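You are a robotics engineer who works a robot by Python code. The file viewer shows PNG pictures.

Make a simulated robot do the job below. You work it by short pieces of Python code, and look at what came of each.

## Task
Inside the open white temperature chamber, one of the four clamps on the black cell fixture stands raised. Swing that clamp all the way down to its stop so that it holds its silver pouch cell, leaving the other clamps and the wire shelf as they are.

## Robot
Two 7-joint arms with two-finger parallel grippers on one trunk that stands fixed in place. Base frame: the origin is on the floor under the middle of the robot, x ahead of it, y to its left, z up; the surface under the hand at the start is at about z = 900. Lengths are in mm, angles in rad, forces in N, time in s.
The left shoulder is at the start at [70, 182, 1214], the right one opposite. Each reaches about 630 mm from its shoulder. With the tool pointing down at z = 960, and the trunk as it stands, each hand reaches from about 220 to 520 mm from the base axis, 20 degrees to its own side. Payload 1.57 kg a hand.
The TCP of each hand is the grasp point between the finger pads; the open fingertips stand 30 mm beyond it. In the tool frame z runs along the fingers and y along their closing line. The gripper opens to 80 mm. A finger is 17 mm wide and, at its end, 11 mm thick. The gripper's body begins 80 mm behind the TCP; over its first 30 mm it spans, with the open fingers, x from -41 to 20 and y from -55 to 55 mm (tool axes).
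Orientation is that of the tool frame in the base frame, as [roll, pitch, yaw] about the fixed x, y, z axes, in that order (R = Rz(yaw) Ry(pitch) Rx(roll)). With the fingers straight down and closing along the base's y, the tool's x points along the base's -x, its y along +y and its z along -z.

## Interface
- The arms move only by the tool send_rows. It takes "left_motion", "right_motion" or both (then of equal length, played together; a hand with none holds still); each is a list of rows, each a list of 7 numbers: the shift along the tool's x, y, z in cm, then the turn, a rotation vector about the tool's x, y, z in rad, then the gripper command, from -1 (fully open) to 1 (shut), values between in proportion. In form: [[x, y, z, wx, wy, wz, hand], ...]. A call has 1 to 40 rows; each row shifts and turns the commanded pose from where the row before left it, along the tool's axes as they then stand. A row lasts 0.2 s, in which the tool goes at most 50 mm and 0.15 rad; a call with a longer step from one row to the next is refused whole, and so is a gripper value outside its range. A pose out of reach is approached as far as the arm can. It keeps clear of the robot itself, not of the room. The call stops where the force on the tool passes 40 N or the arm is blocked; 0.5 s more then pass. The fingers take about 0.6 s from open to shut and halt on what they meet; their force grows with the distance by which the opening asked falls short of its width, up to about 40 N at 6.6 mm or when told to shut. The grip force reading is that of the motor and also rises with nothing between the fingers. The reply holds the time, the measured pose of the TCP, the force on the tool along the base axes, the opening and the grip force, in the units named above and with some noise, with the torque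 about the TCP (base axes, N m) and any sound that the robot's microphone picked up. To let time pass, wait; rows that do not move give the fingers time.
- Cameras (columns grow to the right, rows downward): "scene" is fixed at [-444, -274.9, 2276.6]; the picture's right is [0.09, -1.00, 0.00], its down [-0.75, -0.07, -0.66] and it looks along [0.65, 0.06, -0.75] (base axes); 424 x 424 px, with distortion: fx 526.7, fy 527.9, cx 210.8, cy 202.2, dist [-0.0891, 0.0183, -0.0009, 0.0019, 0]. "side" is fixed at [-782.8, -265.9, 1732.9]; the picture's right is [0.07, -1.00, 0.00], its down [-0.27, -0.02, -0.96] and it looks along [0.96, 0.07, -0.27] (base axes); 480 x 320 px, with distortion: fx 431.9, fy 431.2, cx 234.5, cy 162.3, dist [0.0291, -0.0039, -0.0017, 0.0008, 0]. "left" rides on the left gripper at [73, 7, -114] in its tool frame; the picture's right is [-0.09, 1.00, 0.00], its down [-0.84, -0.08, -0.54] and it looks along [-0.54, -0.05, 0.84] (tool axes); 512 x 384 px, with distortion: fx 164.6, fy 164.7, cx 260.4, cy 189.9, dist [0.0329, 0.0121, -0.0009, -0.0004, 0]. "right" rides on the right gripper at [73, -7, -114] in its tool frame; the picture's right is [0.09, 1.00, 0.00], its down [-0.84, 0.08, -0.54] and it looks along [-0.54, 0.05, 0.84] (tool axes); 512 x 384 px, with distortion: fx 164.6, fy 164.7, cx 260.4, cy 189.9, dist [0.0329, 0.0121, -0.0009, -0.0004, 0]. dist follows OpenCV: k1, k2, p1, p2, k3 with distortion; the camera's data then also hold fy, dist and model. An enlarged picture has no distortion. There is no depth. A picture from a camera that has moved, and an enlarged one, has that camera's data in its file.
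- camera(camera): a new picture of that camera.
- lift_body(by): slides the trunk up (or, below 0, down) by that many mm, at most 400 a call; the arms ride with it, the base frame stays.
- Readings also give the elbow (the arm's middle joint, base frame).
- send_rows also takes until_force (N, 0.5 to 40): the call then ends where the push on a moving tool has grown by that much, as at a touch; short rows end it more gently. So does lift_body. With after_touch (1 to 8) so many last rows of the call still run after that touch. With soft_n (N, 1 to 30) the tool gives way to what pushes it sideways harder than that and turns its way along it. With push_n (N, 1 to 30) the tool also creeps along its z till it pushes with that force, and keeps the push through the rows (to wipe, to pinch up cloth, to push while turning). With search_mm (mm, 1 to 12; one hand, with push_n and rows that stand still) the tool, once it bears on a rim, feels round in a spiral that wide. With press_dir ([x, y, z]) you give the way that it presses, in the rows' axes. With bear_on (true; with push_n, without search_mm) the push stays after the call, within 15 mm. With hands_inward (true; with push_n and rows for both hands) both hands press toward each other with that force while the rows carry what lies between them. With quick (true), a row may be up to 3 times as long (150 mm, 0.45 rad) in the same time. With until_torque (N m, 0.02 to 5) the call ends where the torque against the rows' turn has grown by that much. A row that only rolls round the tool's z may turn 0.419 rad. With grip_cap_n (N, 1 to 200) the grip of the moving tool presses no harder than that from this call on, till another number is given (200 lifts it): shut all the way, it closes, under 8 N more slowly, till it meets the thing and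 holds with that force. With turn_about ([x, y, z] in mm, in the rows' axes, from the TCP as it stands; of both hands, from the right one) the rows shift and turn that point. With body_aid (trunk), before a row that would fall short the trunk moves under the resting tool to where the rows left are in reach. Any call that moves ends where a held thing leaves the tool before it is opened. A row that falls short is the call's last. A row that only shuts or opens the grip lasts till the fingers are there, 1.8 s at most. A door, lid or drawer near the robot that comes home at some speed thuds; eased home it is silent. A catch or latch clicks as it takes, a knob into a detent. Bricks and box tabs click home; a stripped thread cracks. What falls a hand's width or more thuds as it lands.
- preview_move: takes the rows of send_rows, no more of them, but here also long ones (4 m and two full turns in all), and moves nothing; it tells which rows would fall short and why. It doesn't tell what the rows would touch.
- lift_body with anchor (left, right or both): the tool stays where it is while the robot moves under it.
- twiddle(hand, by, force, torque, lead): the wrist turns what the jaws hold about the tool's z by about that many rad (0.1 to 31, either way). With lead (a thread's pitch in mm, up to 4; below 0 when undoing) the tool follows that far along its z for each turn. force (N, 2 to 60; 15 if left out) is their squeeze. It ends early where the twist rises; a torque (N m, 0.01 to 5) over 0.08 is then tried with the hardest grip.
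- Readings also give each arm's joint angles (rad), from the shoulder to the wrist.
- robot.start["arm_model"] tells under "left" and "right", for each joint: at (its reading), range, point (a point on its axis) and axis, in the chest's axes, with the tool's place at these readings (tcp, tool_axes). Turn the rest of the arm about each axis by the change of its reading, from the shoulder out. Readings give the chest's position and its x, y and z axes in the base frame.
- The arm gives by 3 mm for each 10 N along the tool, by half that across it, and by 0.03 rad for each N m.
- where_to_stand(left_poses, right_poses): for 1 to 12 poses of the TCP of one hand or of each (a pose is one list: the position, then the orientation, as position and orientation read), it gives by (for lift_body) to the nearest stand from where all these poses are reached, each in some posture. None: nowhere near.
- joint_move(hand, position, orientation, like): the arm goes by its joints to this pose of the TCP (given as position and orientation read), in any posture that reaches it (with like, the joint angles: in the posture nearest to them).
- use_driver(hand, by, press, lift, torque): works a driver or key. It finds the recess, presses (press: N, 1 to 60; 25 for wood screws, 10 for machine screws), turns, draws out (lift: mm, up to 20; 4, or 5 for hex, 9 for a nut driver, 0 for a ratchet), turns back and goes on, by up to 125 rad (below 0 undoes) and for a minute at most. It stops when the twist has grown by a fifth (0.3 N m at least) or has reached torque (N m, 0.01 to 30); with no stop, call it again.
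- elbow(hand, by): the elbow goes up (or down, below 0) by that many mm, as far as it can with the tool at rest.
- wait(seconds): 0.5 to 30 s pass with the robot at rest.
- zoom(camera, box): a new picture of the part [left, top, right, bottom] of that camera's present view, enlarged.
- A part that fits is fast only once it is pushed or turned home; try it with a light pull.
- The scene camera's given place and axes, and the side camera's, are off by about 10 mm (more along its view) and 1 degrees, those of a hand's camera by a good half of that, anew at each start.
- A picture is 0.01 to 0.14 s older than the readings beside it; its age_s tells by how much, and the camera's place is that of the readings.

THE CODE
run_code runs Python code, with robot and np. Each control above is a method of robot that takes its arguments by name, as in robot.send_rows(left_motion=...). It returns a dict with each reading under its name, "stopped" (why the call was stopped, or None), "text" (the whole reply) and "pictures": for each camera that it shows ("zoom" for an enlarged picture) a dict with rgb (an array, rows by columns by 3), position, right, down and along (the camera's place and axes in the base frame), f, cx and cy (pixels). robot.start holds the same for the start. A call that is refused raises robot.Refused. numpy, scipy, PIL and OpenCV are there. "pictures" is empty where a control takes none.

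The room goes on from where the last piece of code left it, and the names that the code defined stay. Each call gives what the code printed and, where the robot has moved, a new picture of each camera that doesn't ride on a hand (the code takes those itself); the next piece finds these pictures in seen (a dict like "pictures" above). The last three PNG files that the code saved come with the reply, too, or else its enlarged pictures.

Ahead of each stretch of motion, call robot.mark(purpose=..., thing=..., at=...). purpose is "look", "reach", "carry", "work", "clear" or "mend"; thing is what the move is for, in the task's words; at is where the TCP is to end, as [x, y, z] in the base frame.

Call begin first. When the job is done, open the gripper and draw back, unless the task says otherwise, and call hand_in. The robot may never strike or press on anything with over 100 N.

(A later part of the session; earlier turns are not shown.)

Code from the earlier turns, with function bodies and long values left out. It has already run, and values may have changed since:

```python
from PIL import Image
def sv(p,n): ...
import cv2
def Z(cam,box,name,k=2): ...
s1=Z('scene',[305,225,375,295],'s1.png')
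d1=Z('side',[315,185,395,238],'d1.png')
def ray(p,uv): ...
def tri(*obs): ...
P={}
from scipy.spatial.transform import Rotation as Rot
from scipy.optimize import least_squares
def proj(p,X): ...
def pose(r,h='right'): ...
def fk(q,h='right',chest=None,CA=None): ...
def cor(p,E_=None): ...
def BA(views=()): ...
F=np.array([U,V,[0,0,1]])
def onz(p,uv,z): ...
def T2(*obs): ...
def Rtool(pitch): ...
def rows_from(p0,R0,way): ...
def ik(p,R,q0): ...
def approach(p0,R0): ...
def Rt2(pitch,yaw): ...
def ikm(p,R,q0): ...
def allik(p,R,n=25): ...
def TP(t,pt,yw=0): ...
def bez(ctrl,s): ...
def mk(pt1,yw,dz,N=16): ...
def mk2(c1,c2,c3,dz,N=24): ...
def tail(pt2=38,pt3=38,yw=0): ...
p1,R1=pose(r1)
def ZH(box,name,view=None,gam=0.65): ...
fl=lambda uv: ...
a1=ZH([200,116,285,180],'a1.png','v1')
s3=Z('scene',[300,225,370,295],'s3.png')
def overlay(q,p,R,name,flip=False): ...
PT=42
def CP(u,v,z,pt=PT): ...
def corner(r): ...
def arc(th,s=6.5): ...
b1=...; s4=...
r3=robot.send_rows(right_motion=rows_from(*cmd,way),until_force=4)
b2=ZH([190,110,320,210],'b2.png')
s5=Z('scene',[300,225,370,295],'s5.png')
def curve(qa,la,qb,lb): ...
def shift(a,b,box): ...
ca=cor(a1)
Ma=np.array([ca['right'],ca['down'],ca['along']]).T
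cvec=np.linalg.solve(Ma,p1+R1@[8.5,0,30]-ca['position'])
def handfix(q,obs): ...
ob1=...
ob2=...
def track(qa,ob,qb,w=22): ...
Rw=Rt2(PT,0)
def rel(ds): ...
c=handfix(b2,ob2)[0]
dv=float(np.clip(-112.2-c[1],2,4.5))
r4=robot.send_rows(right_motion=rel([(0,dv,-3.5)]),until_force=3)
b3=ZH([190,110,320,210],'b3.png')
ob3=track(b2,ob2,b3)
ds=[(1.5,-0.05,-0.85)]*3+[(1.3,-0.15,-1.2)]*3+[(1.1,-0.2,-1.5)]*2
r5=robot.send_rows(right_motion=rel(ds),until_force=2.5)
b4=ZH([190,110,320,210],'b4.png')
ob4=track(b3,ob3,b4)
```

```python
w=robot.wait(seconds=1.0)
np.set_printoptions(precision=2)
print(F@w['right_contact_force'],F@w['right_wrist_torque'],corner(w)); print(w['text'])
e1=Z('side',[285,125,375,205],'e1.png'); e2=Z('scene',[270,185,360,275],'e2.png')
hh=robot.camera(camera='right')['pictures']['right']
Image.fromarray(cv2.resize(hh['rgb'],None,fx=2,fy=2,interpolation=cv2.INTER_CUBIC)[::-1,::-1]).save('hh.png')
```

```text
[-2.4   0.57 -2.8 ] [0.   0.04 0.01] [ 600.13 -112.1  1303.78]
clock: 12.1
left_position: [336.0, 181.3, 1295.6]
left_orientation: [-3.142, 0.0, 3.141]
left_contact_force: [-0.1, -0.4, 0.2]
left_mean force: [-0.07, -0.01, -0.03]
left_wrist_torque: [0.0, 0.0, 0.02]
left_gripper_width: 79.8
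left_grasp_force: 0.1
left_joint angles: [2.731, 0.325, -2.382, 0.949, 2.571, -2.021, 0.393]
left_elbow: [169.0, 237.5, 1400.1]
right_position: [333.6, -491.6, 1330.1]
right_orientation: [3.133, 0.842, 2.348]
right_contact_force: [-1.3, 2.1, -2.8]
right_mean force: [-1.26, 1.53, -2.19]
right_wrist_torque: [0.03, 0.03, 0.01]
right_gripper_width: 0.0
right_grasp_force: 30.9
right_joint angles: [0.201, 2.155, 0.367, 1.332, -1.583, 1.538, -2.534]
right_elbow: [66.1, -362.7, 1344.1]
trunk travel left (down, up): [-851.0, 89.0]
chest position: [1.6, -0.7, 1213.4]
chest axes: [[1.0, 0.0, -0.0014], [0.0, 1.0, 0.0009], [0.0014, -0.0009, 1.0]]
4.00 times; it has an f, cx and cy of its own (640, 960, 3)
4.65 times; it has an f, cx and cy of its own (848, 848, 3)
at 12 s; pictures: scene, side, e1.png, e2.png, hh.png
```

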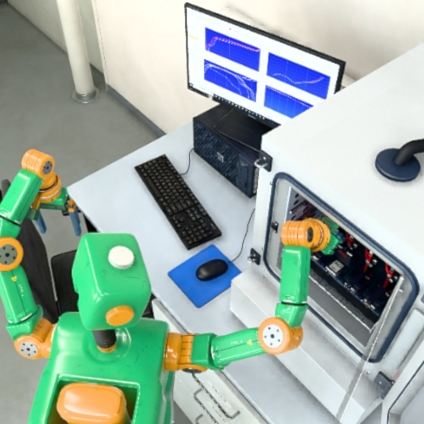

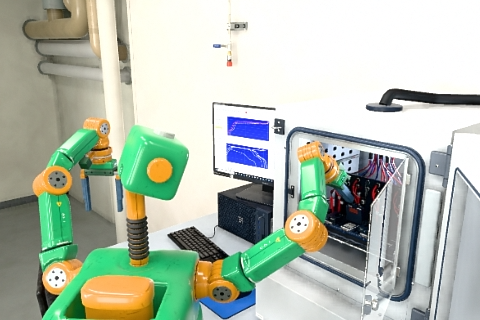

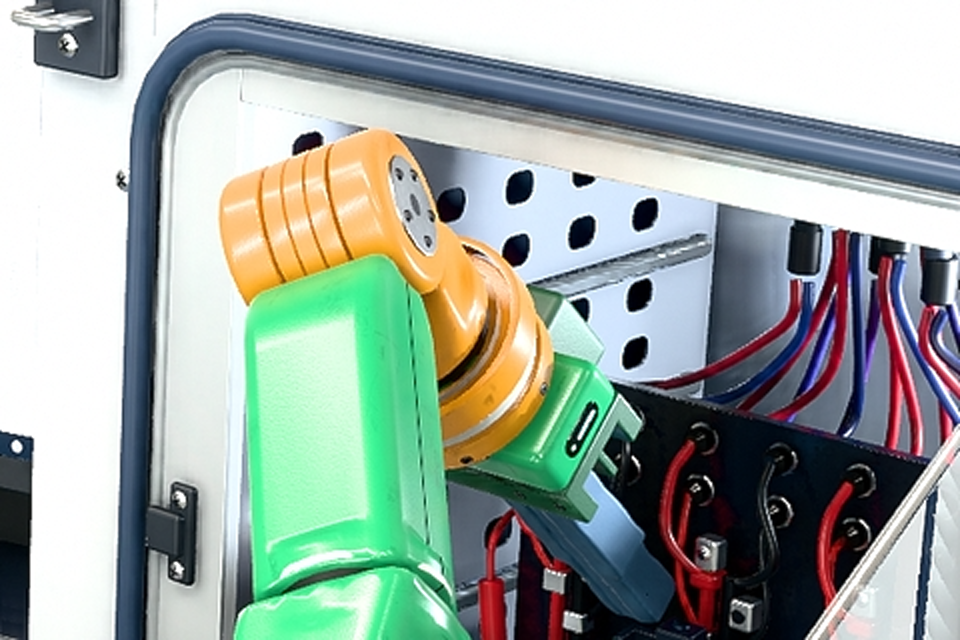

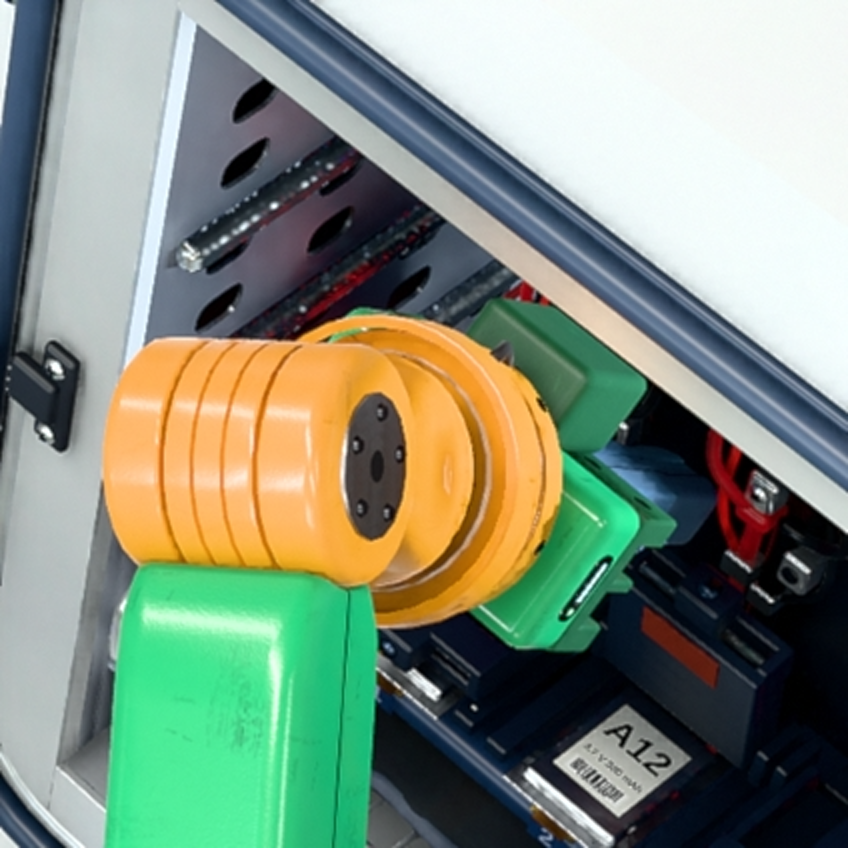

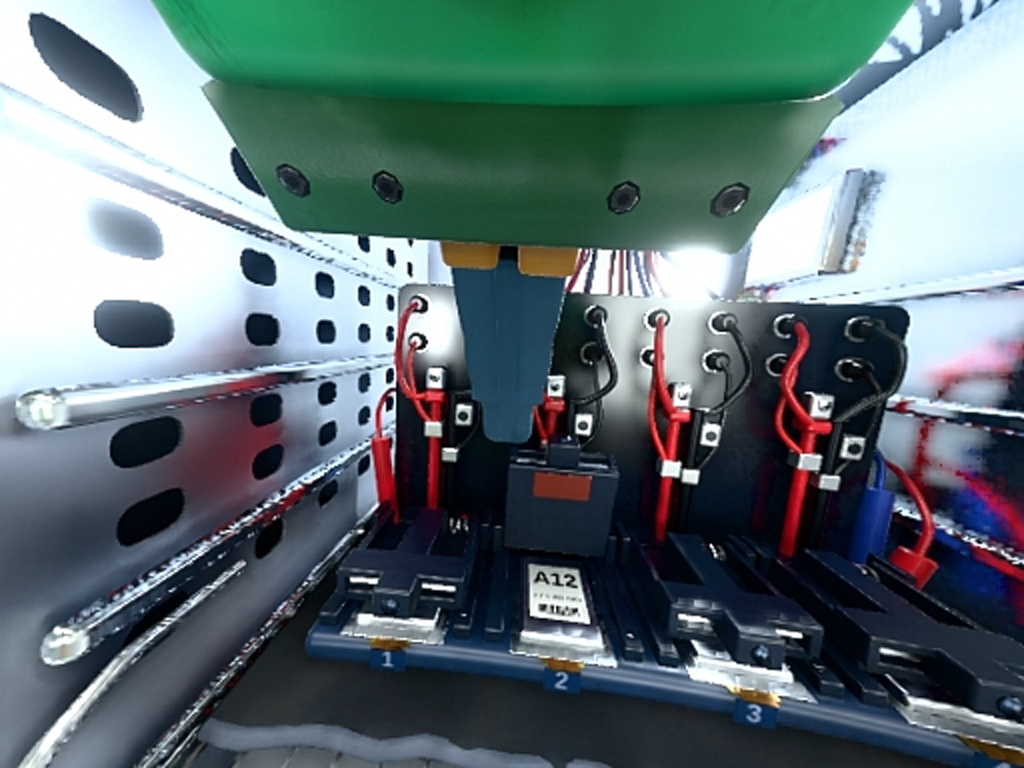

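```python
np.set_printoptions(precision=1)
cur=np.array([599.0,-112.8,1304.1])
pts=[np.array([599.8,-113.0,1301.7]),np.array([600.9,-113.5,1299.1])]
for th in (77,74,71,68,64,60):
    a=arc(th,6.5+(80-th)*0.05); pts.append(np.array([a[0],-113.5-(80-th)*0.12,a[1]]))
ds=np.diff(np.array([cur]+pts),axis=0); print(ds)
a=arc(0); robot.mark(purpose='work',thing='raised clamp on the black cell fixture',at=[float(x) for x in CP(a[0]+1,-118,a[1])[0]])
r6=robot.send_rows(right_motion=rel(ds),until_force=9)
print(r6['stopped'],corner(r6),F@r6['right_contact_force'],pts[-1]); print([l for l in r6['text'].split('\n') if 'sound' in l])
b5=ZH([190,110,320,210],'b5.png')
d6=Z('side',[315,180,385,227],'d6.png'); s6=Z('scene',[300,225,370,295],'s6.png'); d6['cam']='side'; s6['cam']='scene'
print('label',shift(s3,s6,(360,470,500,560)))
```

```text
[[ 0.8 -0.2 -2.4]
 [ 1.1 -0.5 -2.6]
 [-2.5 -0.4 -0.4]
 [-2.1 -0.4 -0.4]
 [-2.1 -0.4 -0.5]
 [-2.1 -0.4 -0.6]
 [-2.8 -0.5 -1. ]
 [-2.7 -0.5 -1.2]]
None [ 588.5 -114.9 1294.9] [-0.3  0.1  1.7] [ 586.6 -115.9 1295.1]
[]
3.87 times; it has an f, cx and cy of its own (768, 1024, 3)
6.81 times; it has an f, cx and cy of its own (640, 960, 3)
5.94 times; it has an f, cx and cy of its own (848, 848, 3)
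label (3, -1, 0.95)
at 14 s; pictures: scene, side, b5.png, d6.png, s6.png
```

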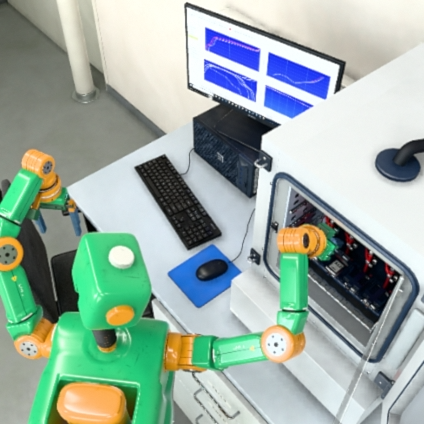

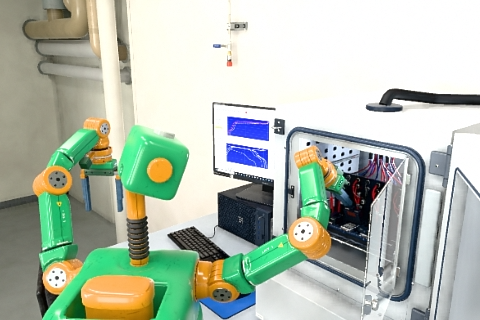

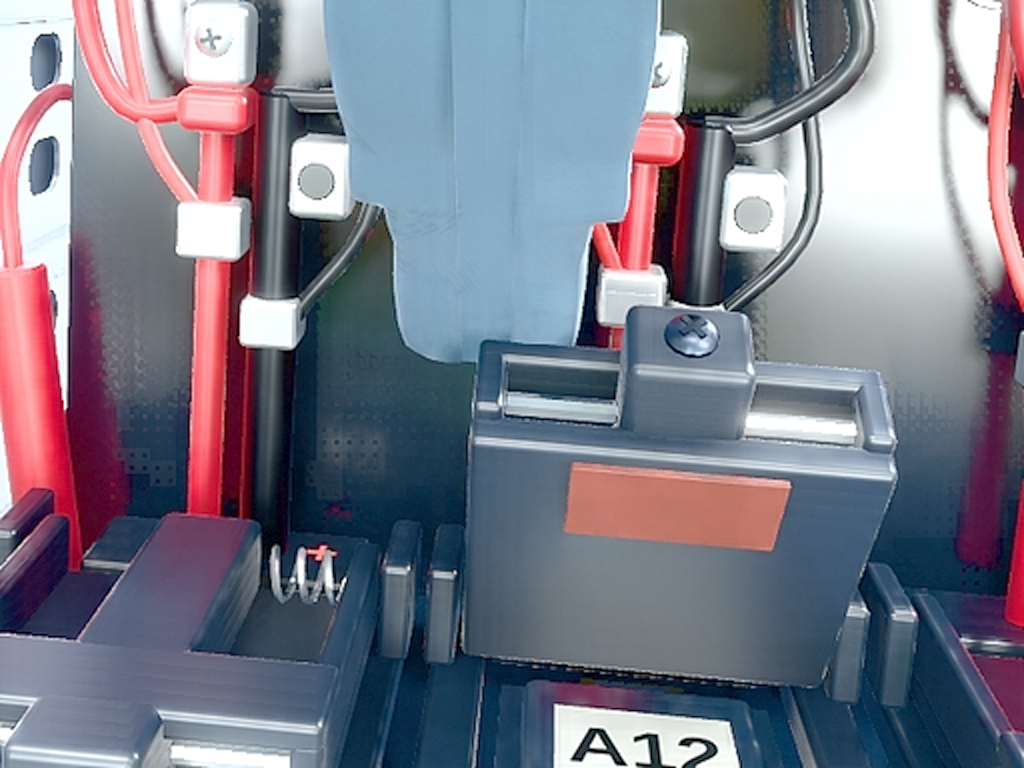

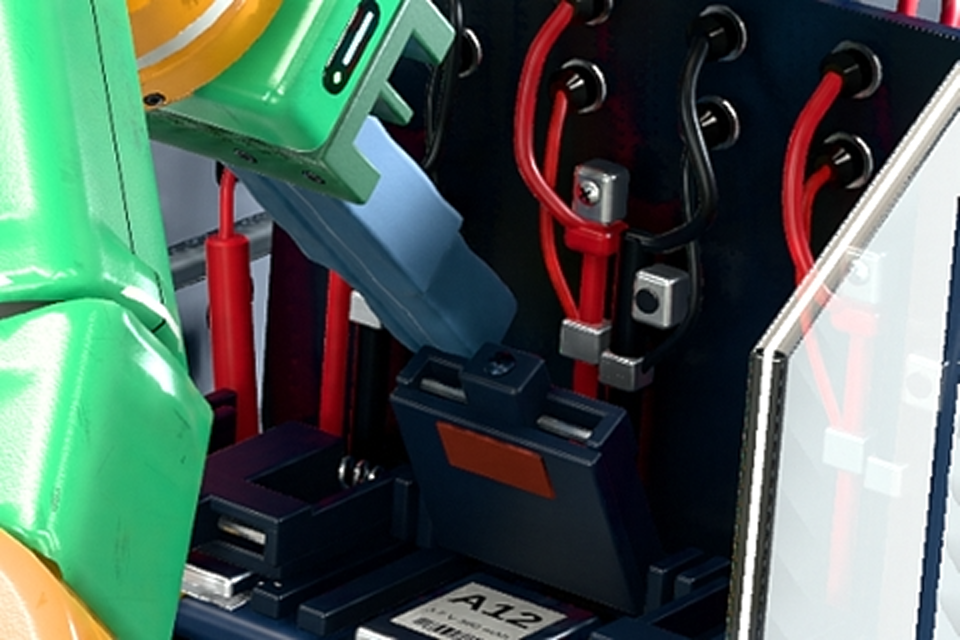

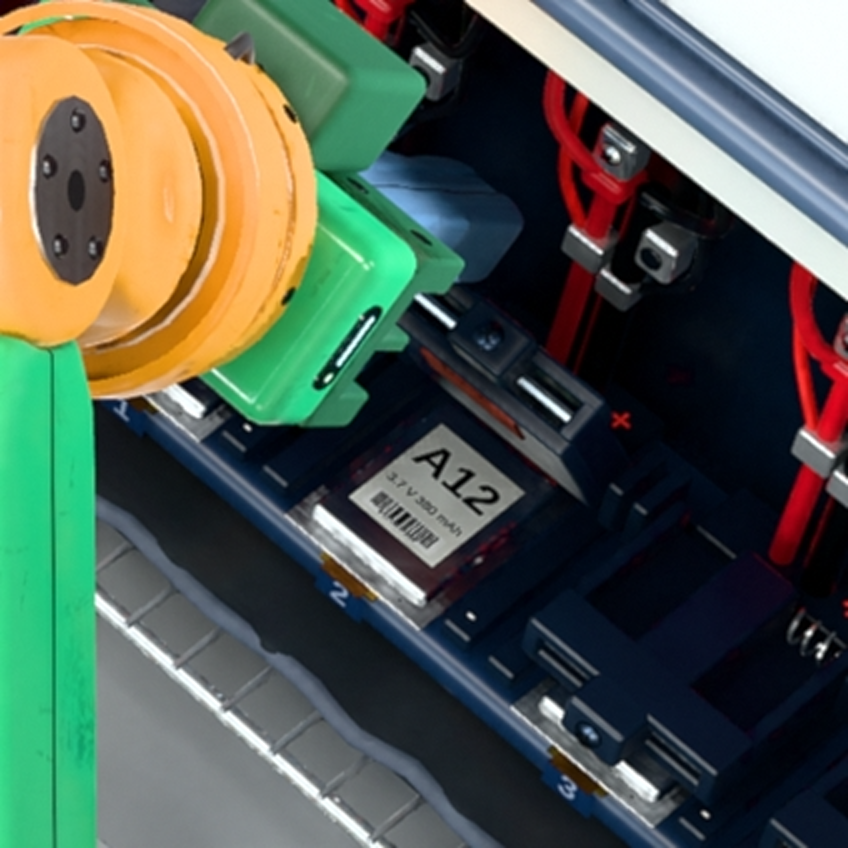

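```python
cur=pts[-1].copy(); pts=[]
for th in (54,48,42,36,30,24,18,13,9,6,4,2,0):
    a=arc(th,7.0); pts.append(np.array([a[0],max(-118,-115.9-(60-th)*0.07),a[1]]))
for k in range(5): pts.append(pts[-1]+[0,0,-1.0])
ds=np.diff(np.array([cur]+pts),axis=0)
r7=robot.send_rows(right_motion=rel(ds),until_force=9)
print(r7['stopped'],corner(r7),F@r7['right_contact_force'],pts[-1]); print(r7['text'])
b6=ZH([160,100,350,243],'b6.png')
d7=Z('side',[315,192,385,239],'d7.png'); s7=Z('scene',[300,225,370,295],'s7.png'); d7['cam']='side'; s7['cam']='scene'
```

```text
stopped in row 18 (right hand): the force on the tool changed by as much as was asked; the commanded pose now lies on the row's line, as far along as the tool got [ 563.4 -116.9 1268. ] [-0.  -0.3  3.3] [ 561.4 -118.  1261. ]
clock: 18.2
left_position: [336.4, 181.3, 1295.3]
left_orientation: [-3.142, -0.001, 3.141]
left_contact_force: [-0.2, 0.3, 0.4]
left_wrist_torque: [0.02, 0.01, 0.01]
left_gripper_width: 79.8
left_grasp_force: 0.1
left_joint angles: [2.73, 0.325, -2.382, 0.946, 2.569, -2.021, 0.393]
left_elbow: [168.2, 238.8, 1400.6]
right_position: [304.1, -468.8, 1294.1]
right_orientation: [3.134, 0.853, 2.345]
right_contact_force: [-0.2, -0.2, 3.3]
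right_wrist_torque: [-0.07, 0.02, -0.01]
right_gripper_width: 0.0
right_grasp_force: 30.2
right_joint angles: [0.597, 1.958, 0.175, 1.756, -1.728, 1.702, -2.356]
right_elbow: [38.4, -382.9, 1298.1]
right joints allow a turn about the tool's z of: [5.411, -0.524]
trunk travel left (down, up): [-851.0, 89.0]
chest position: [1.4, -0.5, 1213.4]
chest axes: [[1.0, 0.0, -0.0012], [0.0, 1.0, 0.0008], [0.0012, -0.0008, 1.0]]
heard: click
stopped in row 18 (right hand): the force on the tool changed by as much as was asked; the commanded pose now lies on the row's line, as far along as the tool got
2.71 times; it has an f, cx and cy of its own (768, 1024, 3)
6.81 times; it has an f, cx and cy of its own (640, 960, 3)
5.94 times; it has an f, cx and cy of its own (848, 848, 3)
at 18 s; pictures: scene, side, b6.png, d7.png, s7.png
```

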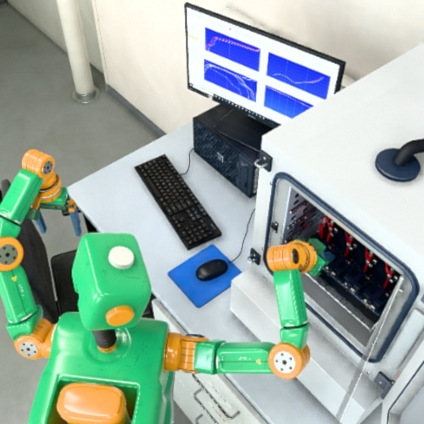

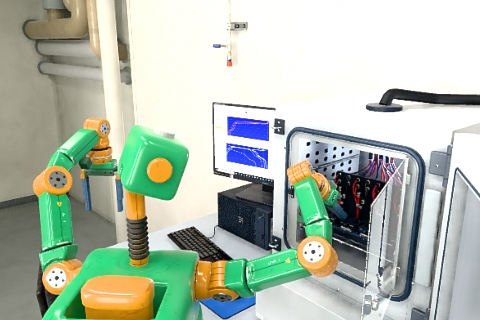

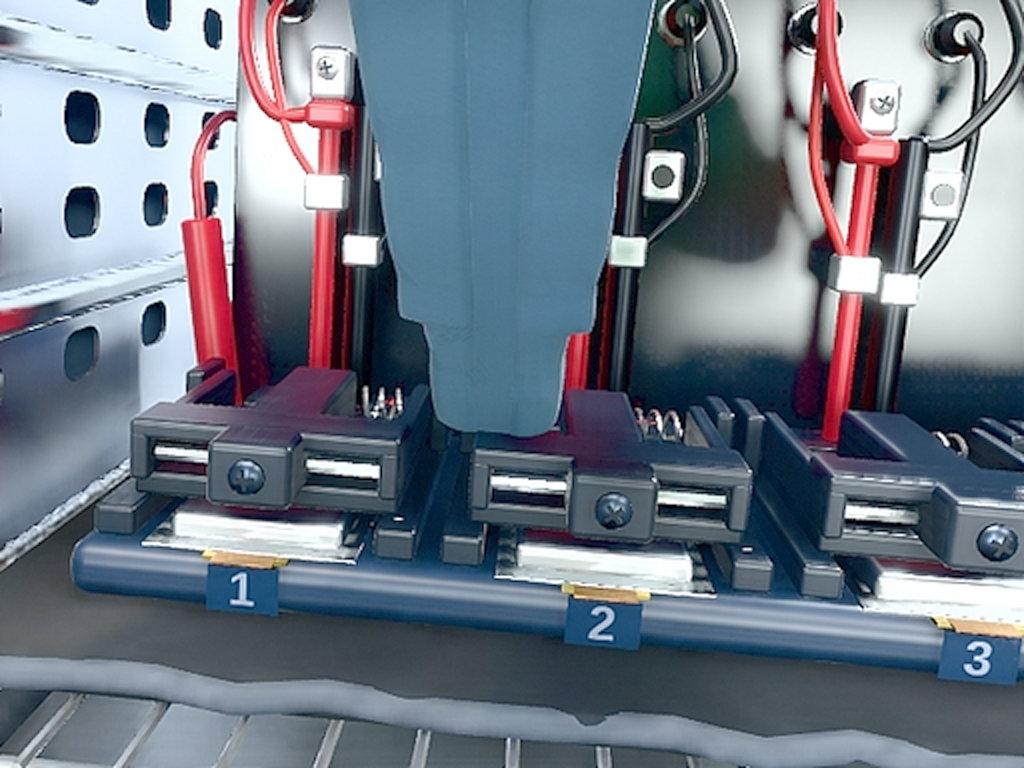

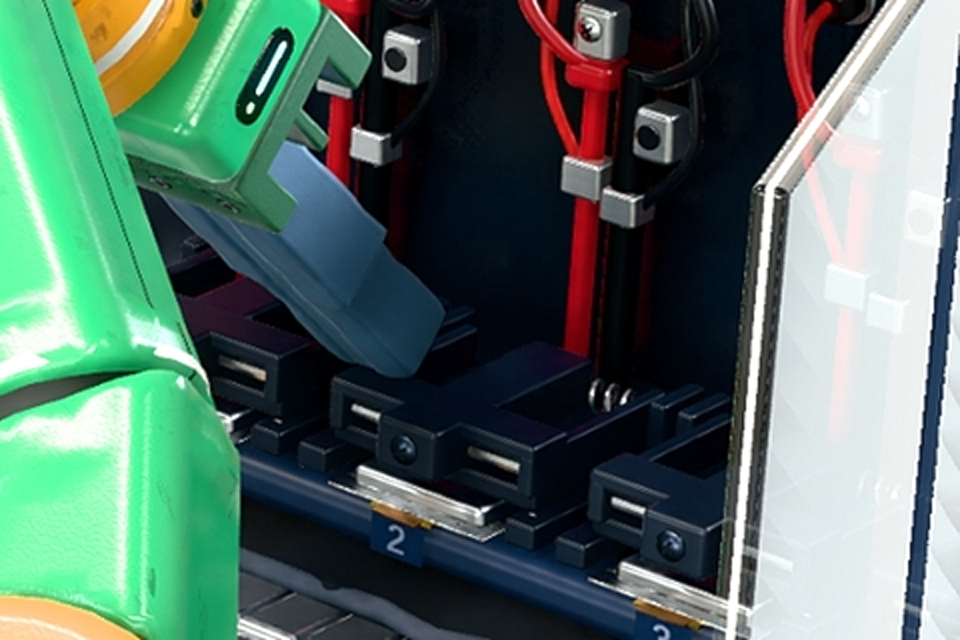

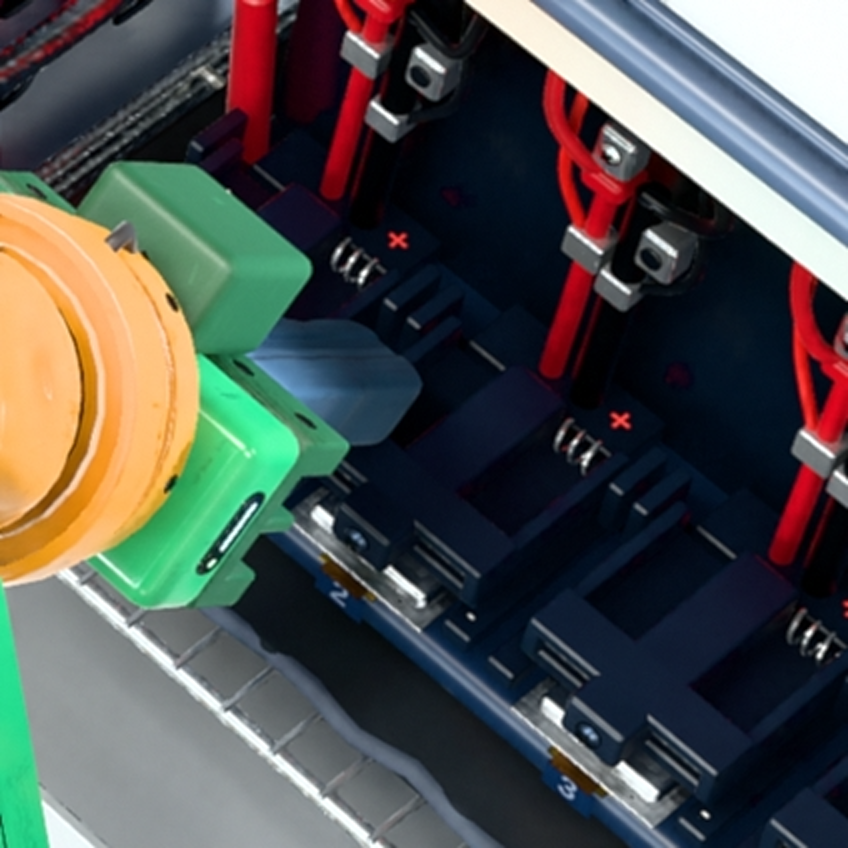

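```python
print('screw 2',T2((s7,(357,539)),(d7,(404,448))),'screw 3',T2((s7,(588,733)),(d7,(671,544))))
c0=np.r_[corner(r7),PT]; start=CP(*c0); way=[]; n=8
for i in range(1,n+1):
    t=i/n; s=0.4*t+0.6*t*t*(3-2*t); c=bez([c0,[548,-119,1305,40],[450,-128,1335,32]],s); way.append((*CP(*c),float(np.clip(1-(i-2)*0.5,-1,1))))
rows=rows_from(*start,way)
pv=robot.preview_move(right_motion=rows)['text']; print(pv)
if pv.startswith('every'):
    robot.mark(purpose='clear',thing='clamp on the black cell fixture',at=[float(x) for x in way[-1][0]])
    r8=robot.send_rows(right_motion=rows); print(r8['text'],corner(r8))
    b7=ZH([140,100,310,227],'b7.png')
    d8=Z('side',[315,192,385,239],'d8.png'); s8=Z('scene',[270,180,420,330],'s8.png')
```

```text
screw 2 (array([ 546.3, -139. , 1261. ]), [0.0, 0.0]) screw 3 (array([ 546.6, -197.9, 1261.2]), [0.0, 0.0])
every row is in reach
clock: 20.2
left_position: [335.6, 181.6, 1295.5]
left_orientation: [-3.142, 0.0, 3.141]
left_contact_force: [-0.2, 1.4, 0.4]
left_wrist_torque: [0.01, 0.0, 0.03]
left_gripper_width: 79.8
left_grasp_force: 0.0
left_joint angles: [2.728, 0.323, -2.382, 0.942, 2.569, -2.023, 0.391]
left_elbow: [168.2, 238.8, 1400.6]
right_position: [211.5, -393.1, 1355.9]
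right_orientation: [3.137, 1.019, 2.351]
right_contact_force: [-0.4, 0.8, -0.1]
right_wrist_torque: [0.0, -0.03, 0.01]
right_gripper_width: 79.3
right_grasp_force: 0.1
right_joint angles: [0.927, 2.321, 0.218, 1.991, -1.361, 1.778, -2.25]
right_elbow: [-38.1, -337.0, 1322.4]
right joints allow a turn about the tool's z of: [5.236, -0.698]
trunk travel left (down, up): [-851.0, 89.0]
chest position: [1.5, -1.7, 1212.6]
chest axes: [[1.0, 0.0, -0.0007], [0.0, 1.0, 0.0006], [0.0007, -0.0006, 1.0]] [ 448.5 -128.8 1332.9]
3.06 times; it has an f, cx and cy of its own (768, 1024, 3)
6.81 times; it has an f, cx and cy of its own (640, 960, 3)
2.76 times; it has an f, cx and cy of its own (848, 848, 3)
at 20 s; pictures: scene, side, b7.png, d8.png, s8.png
```

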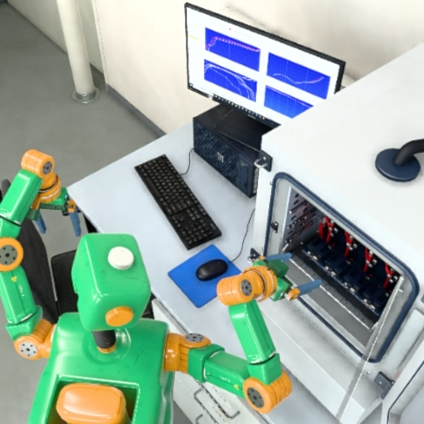

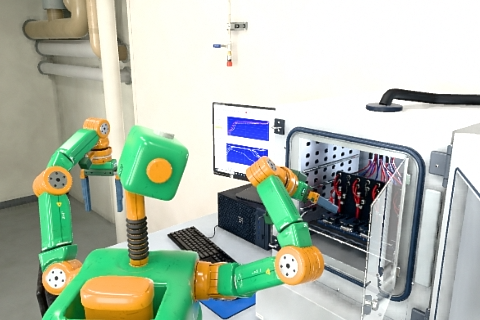

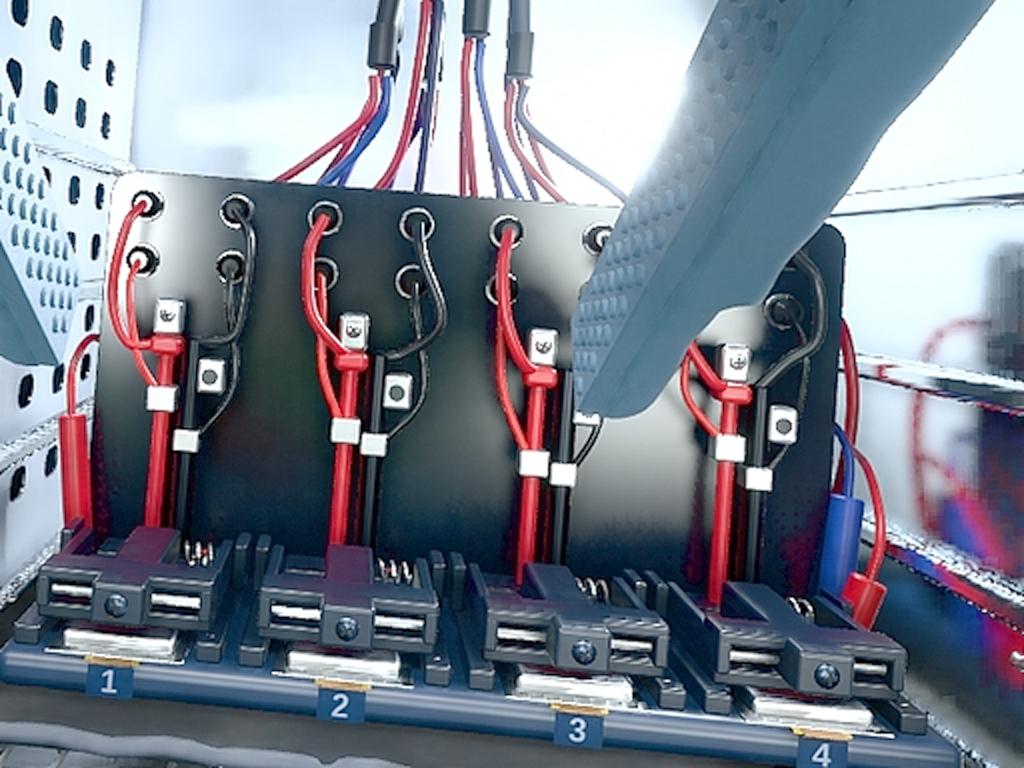

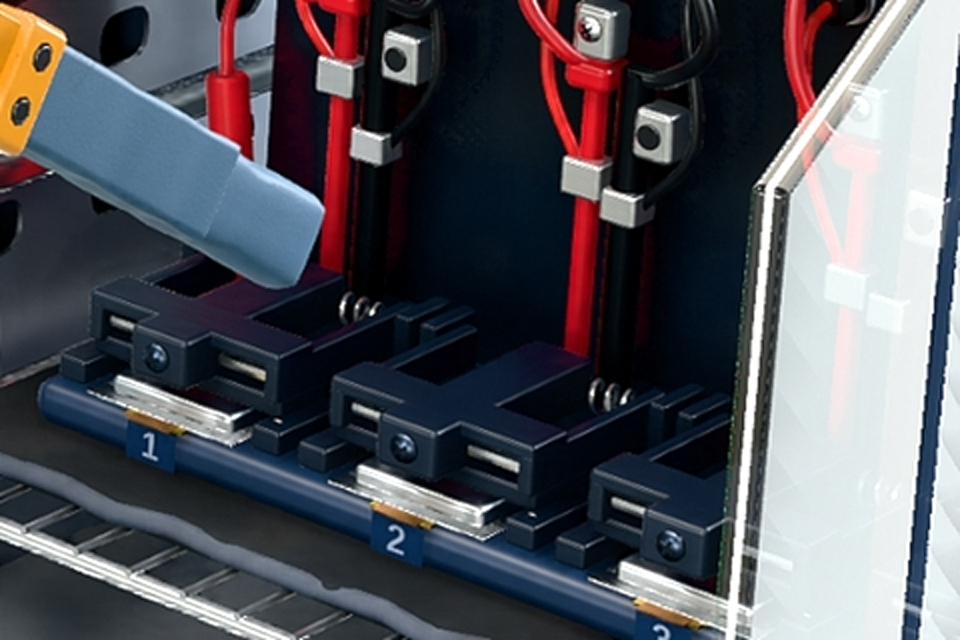

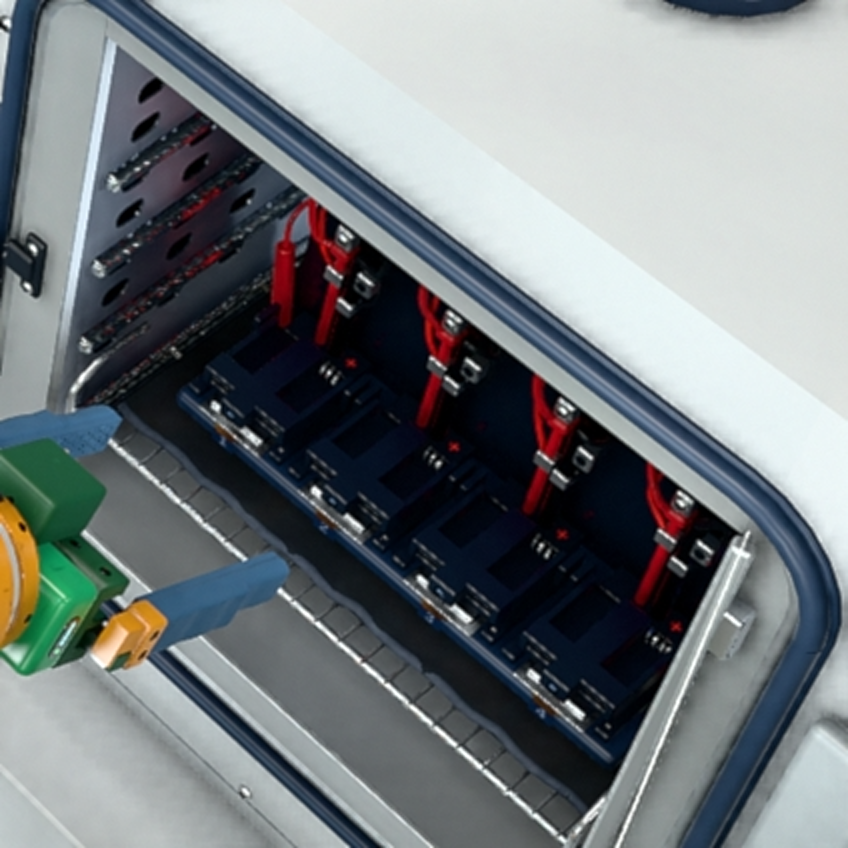

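Request:
hand_in()

```text
Handed in.
```

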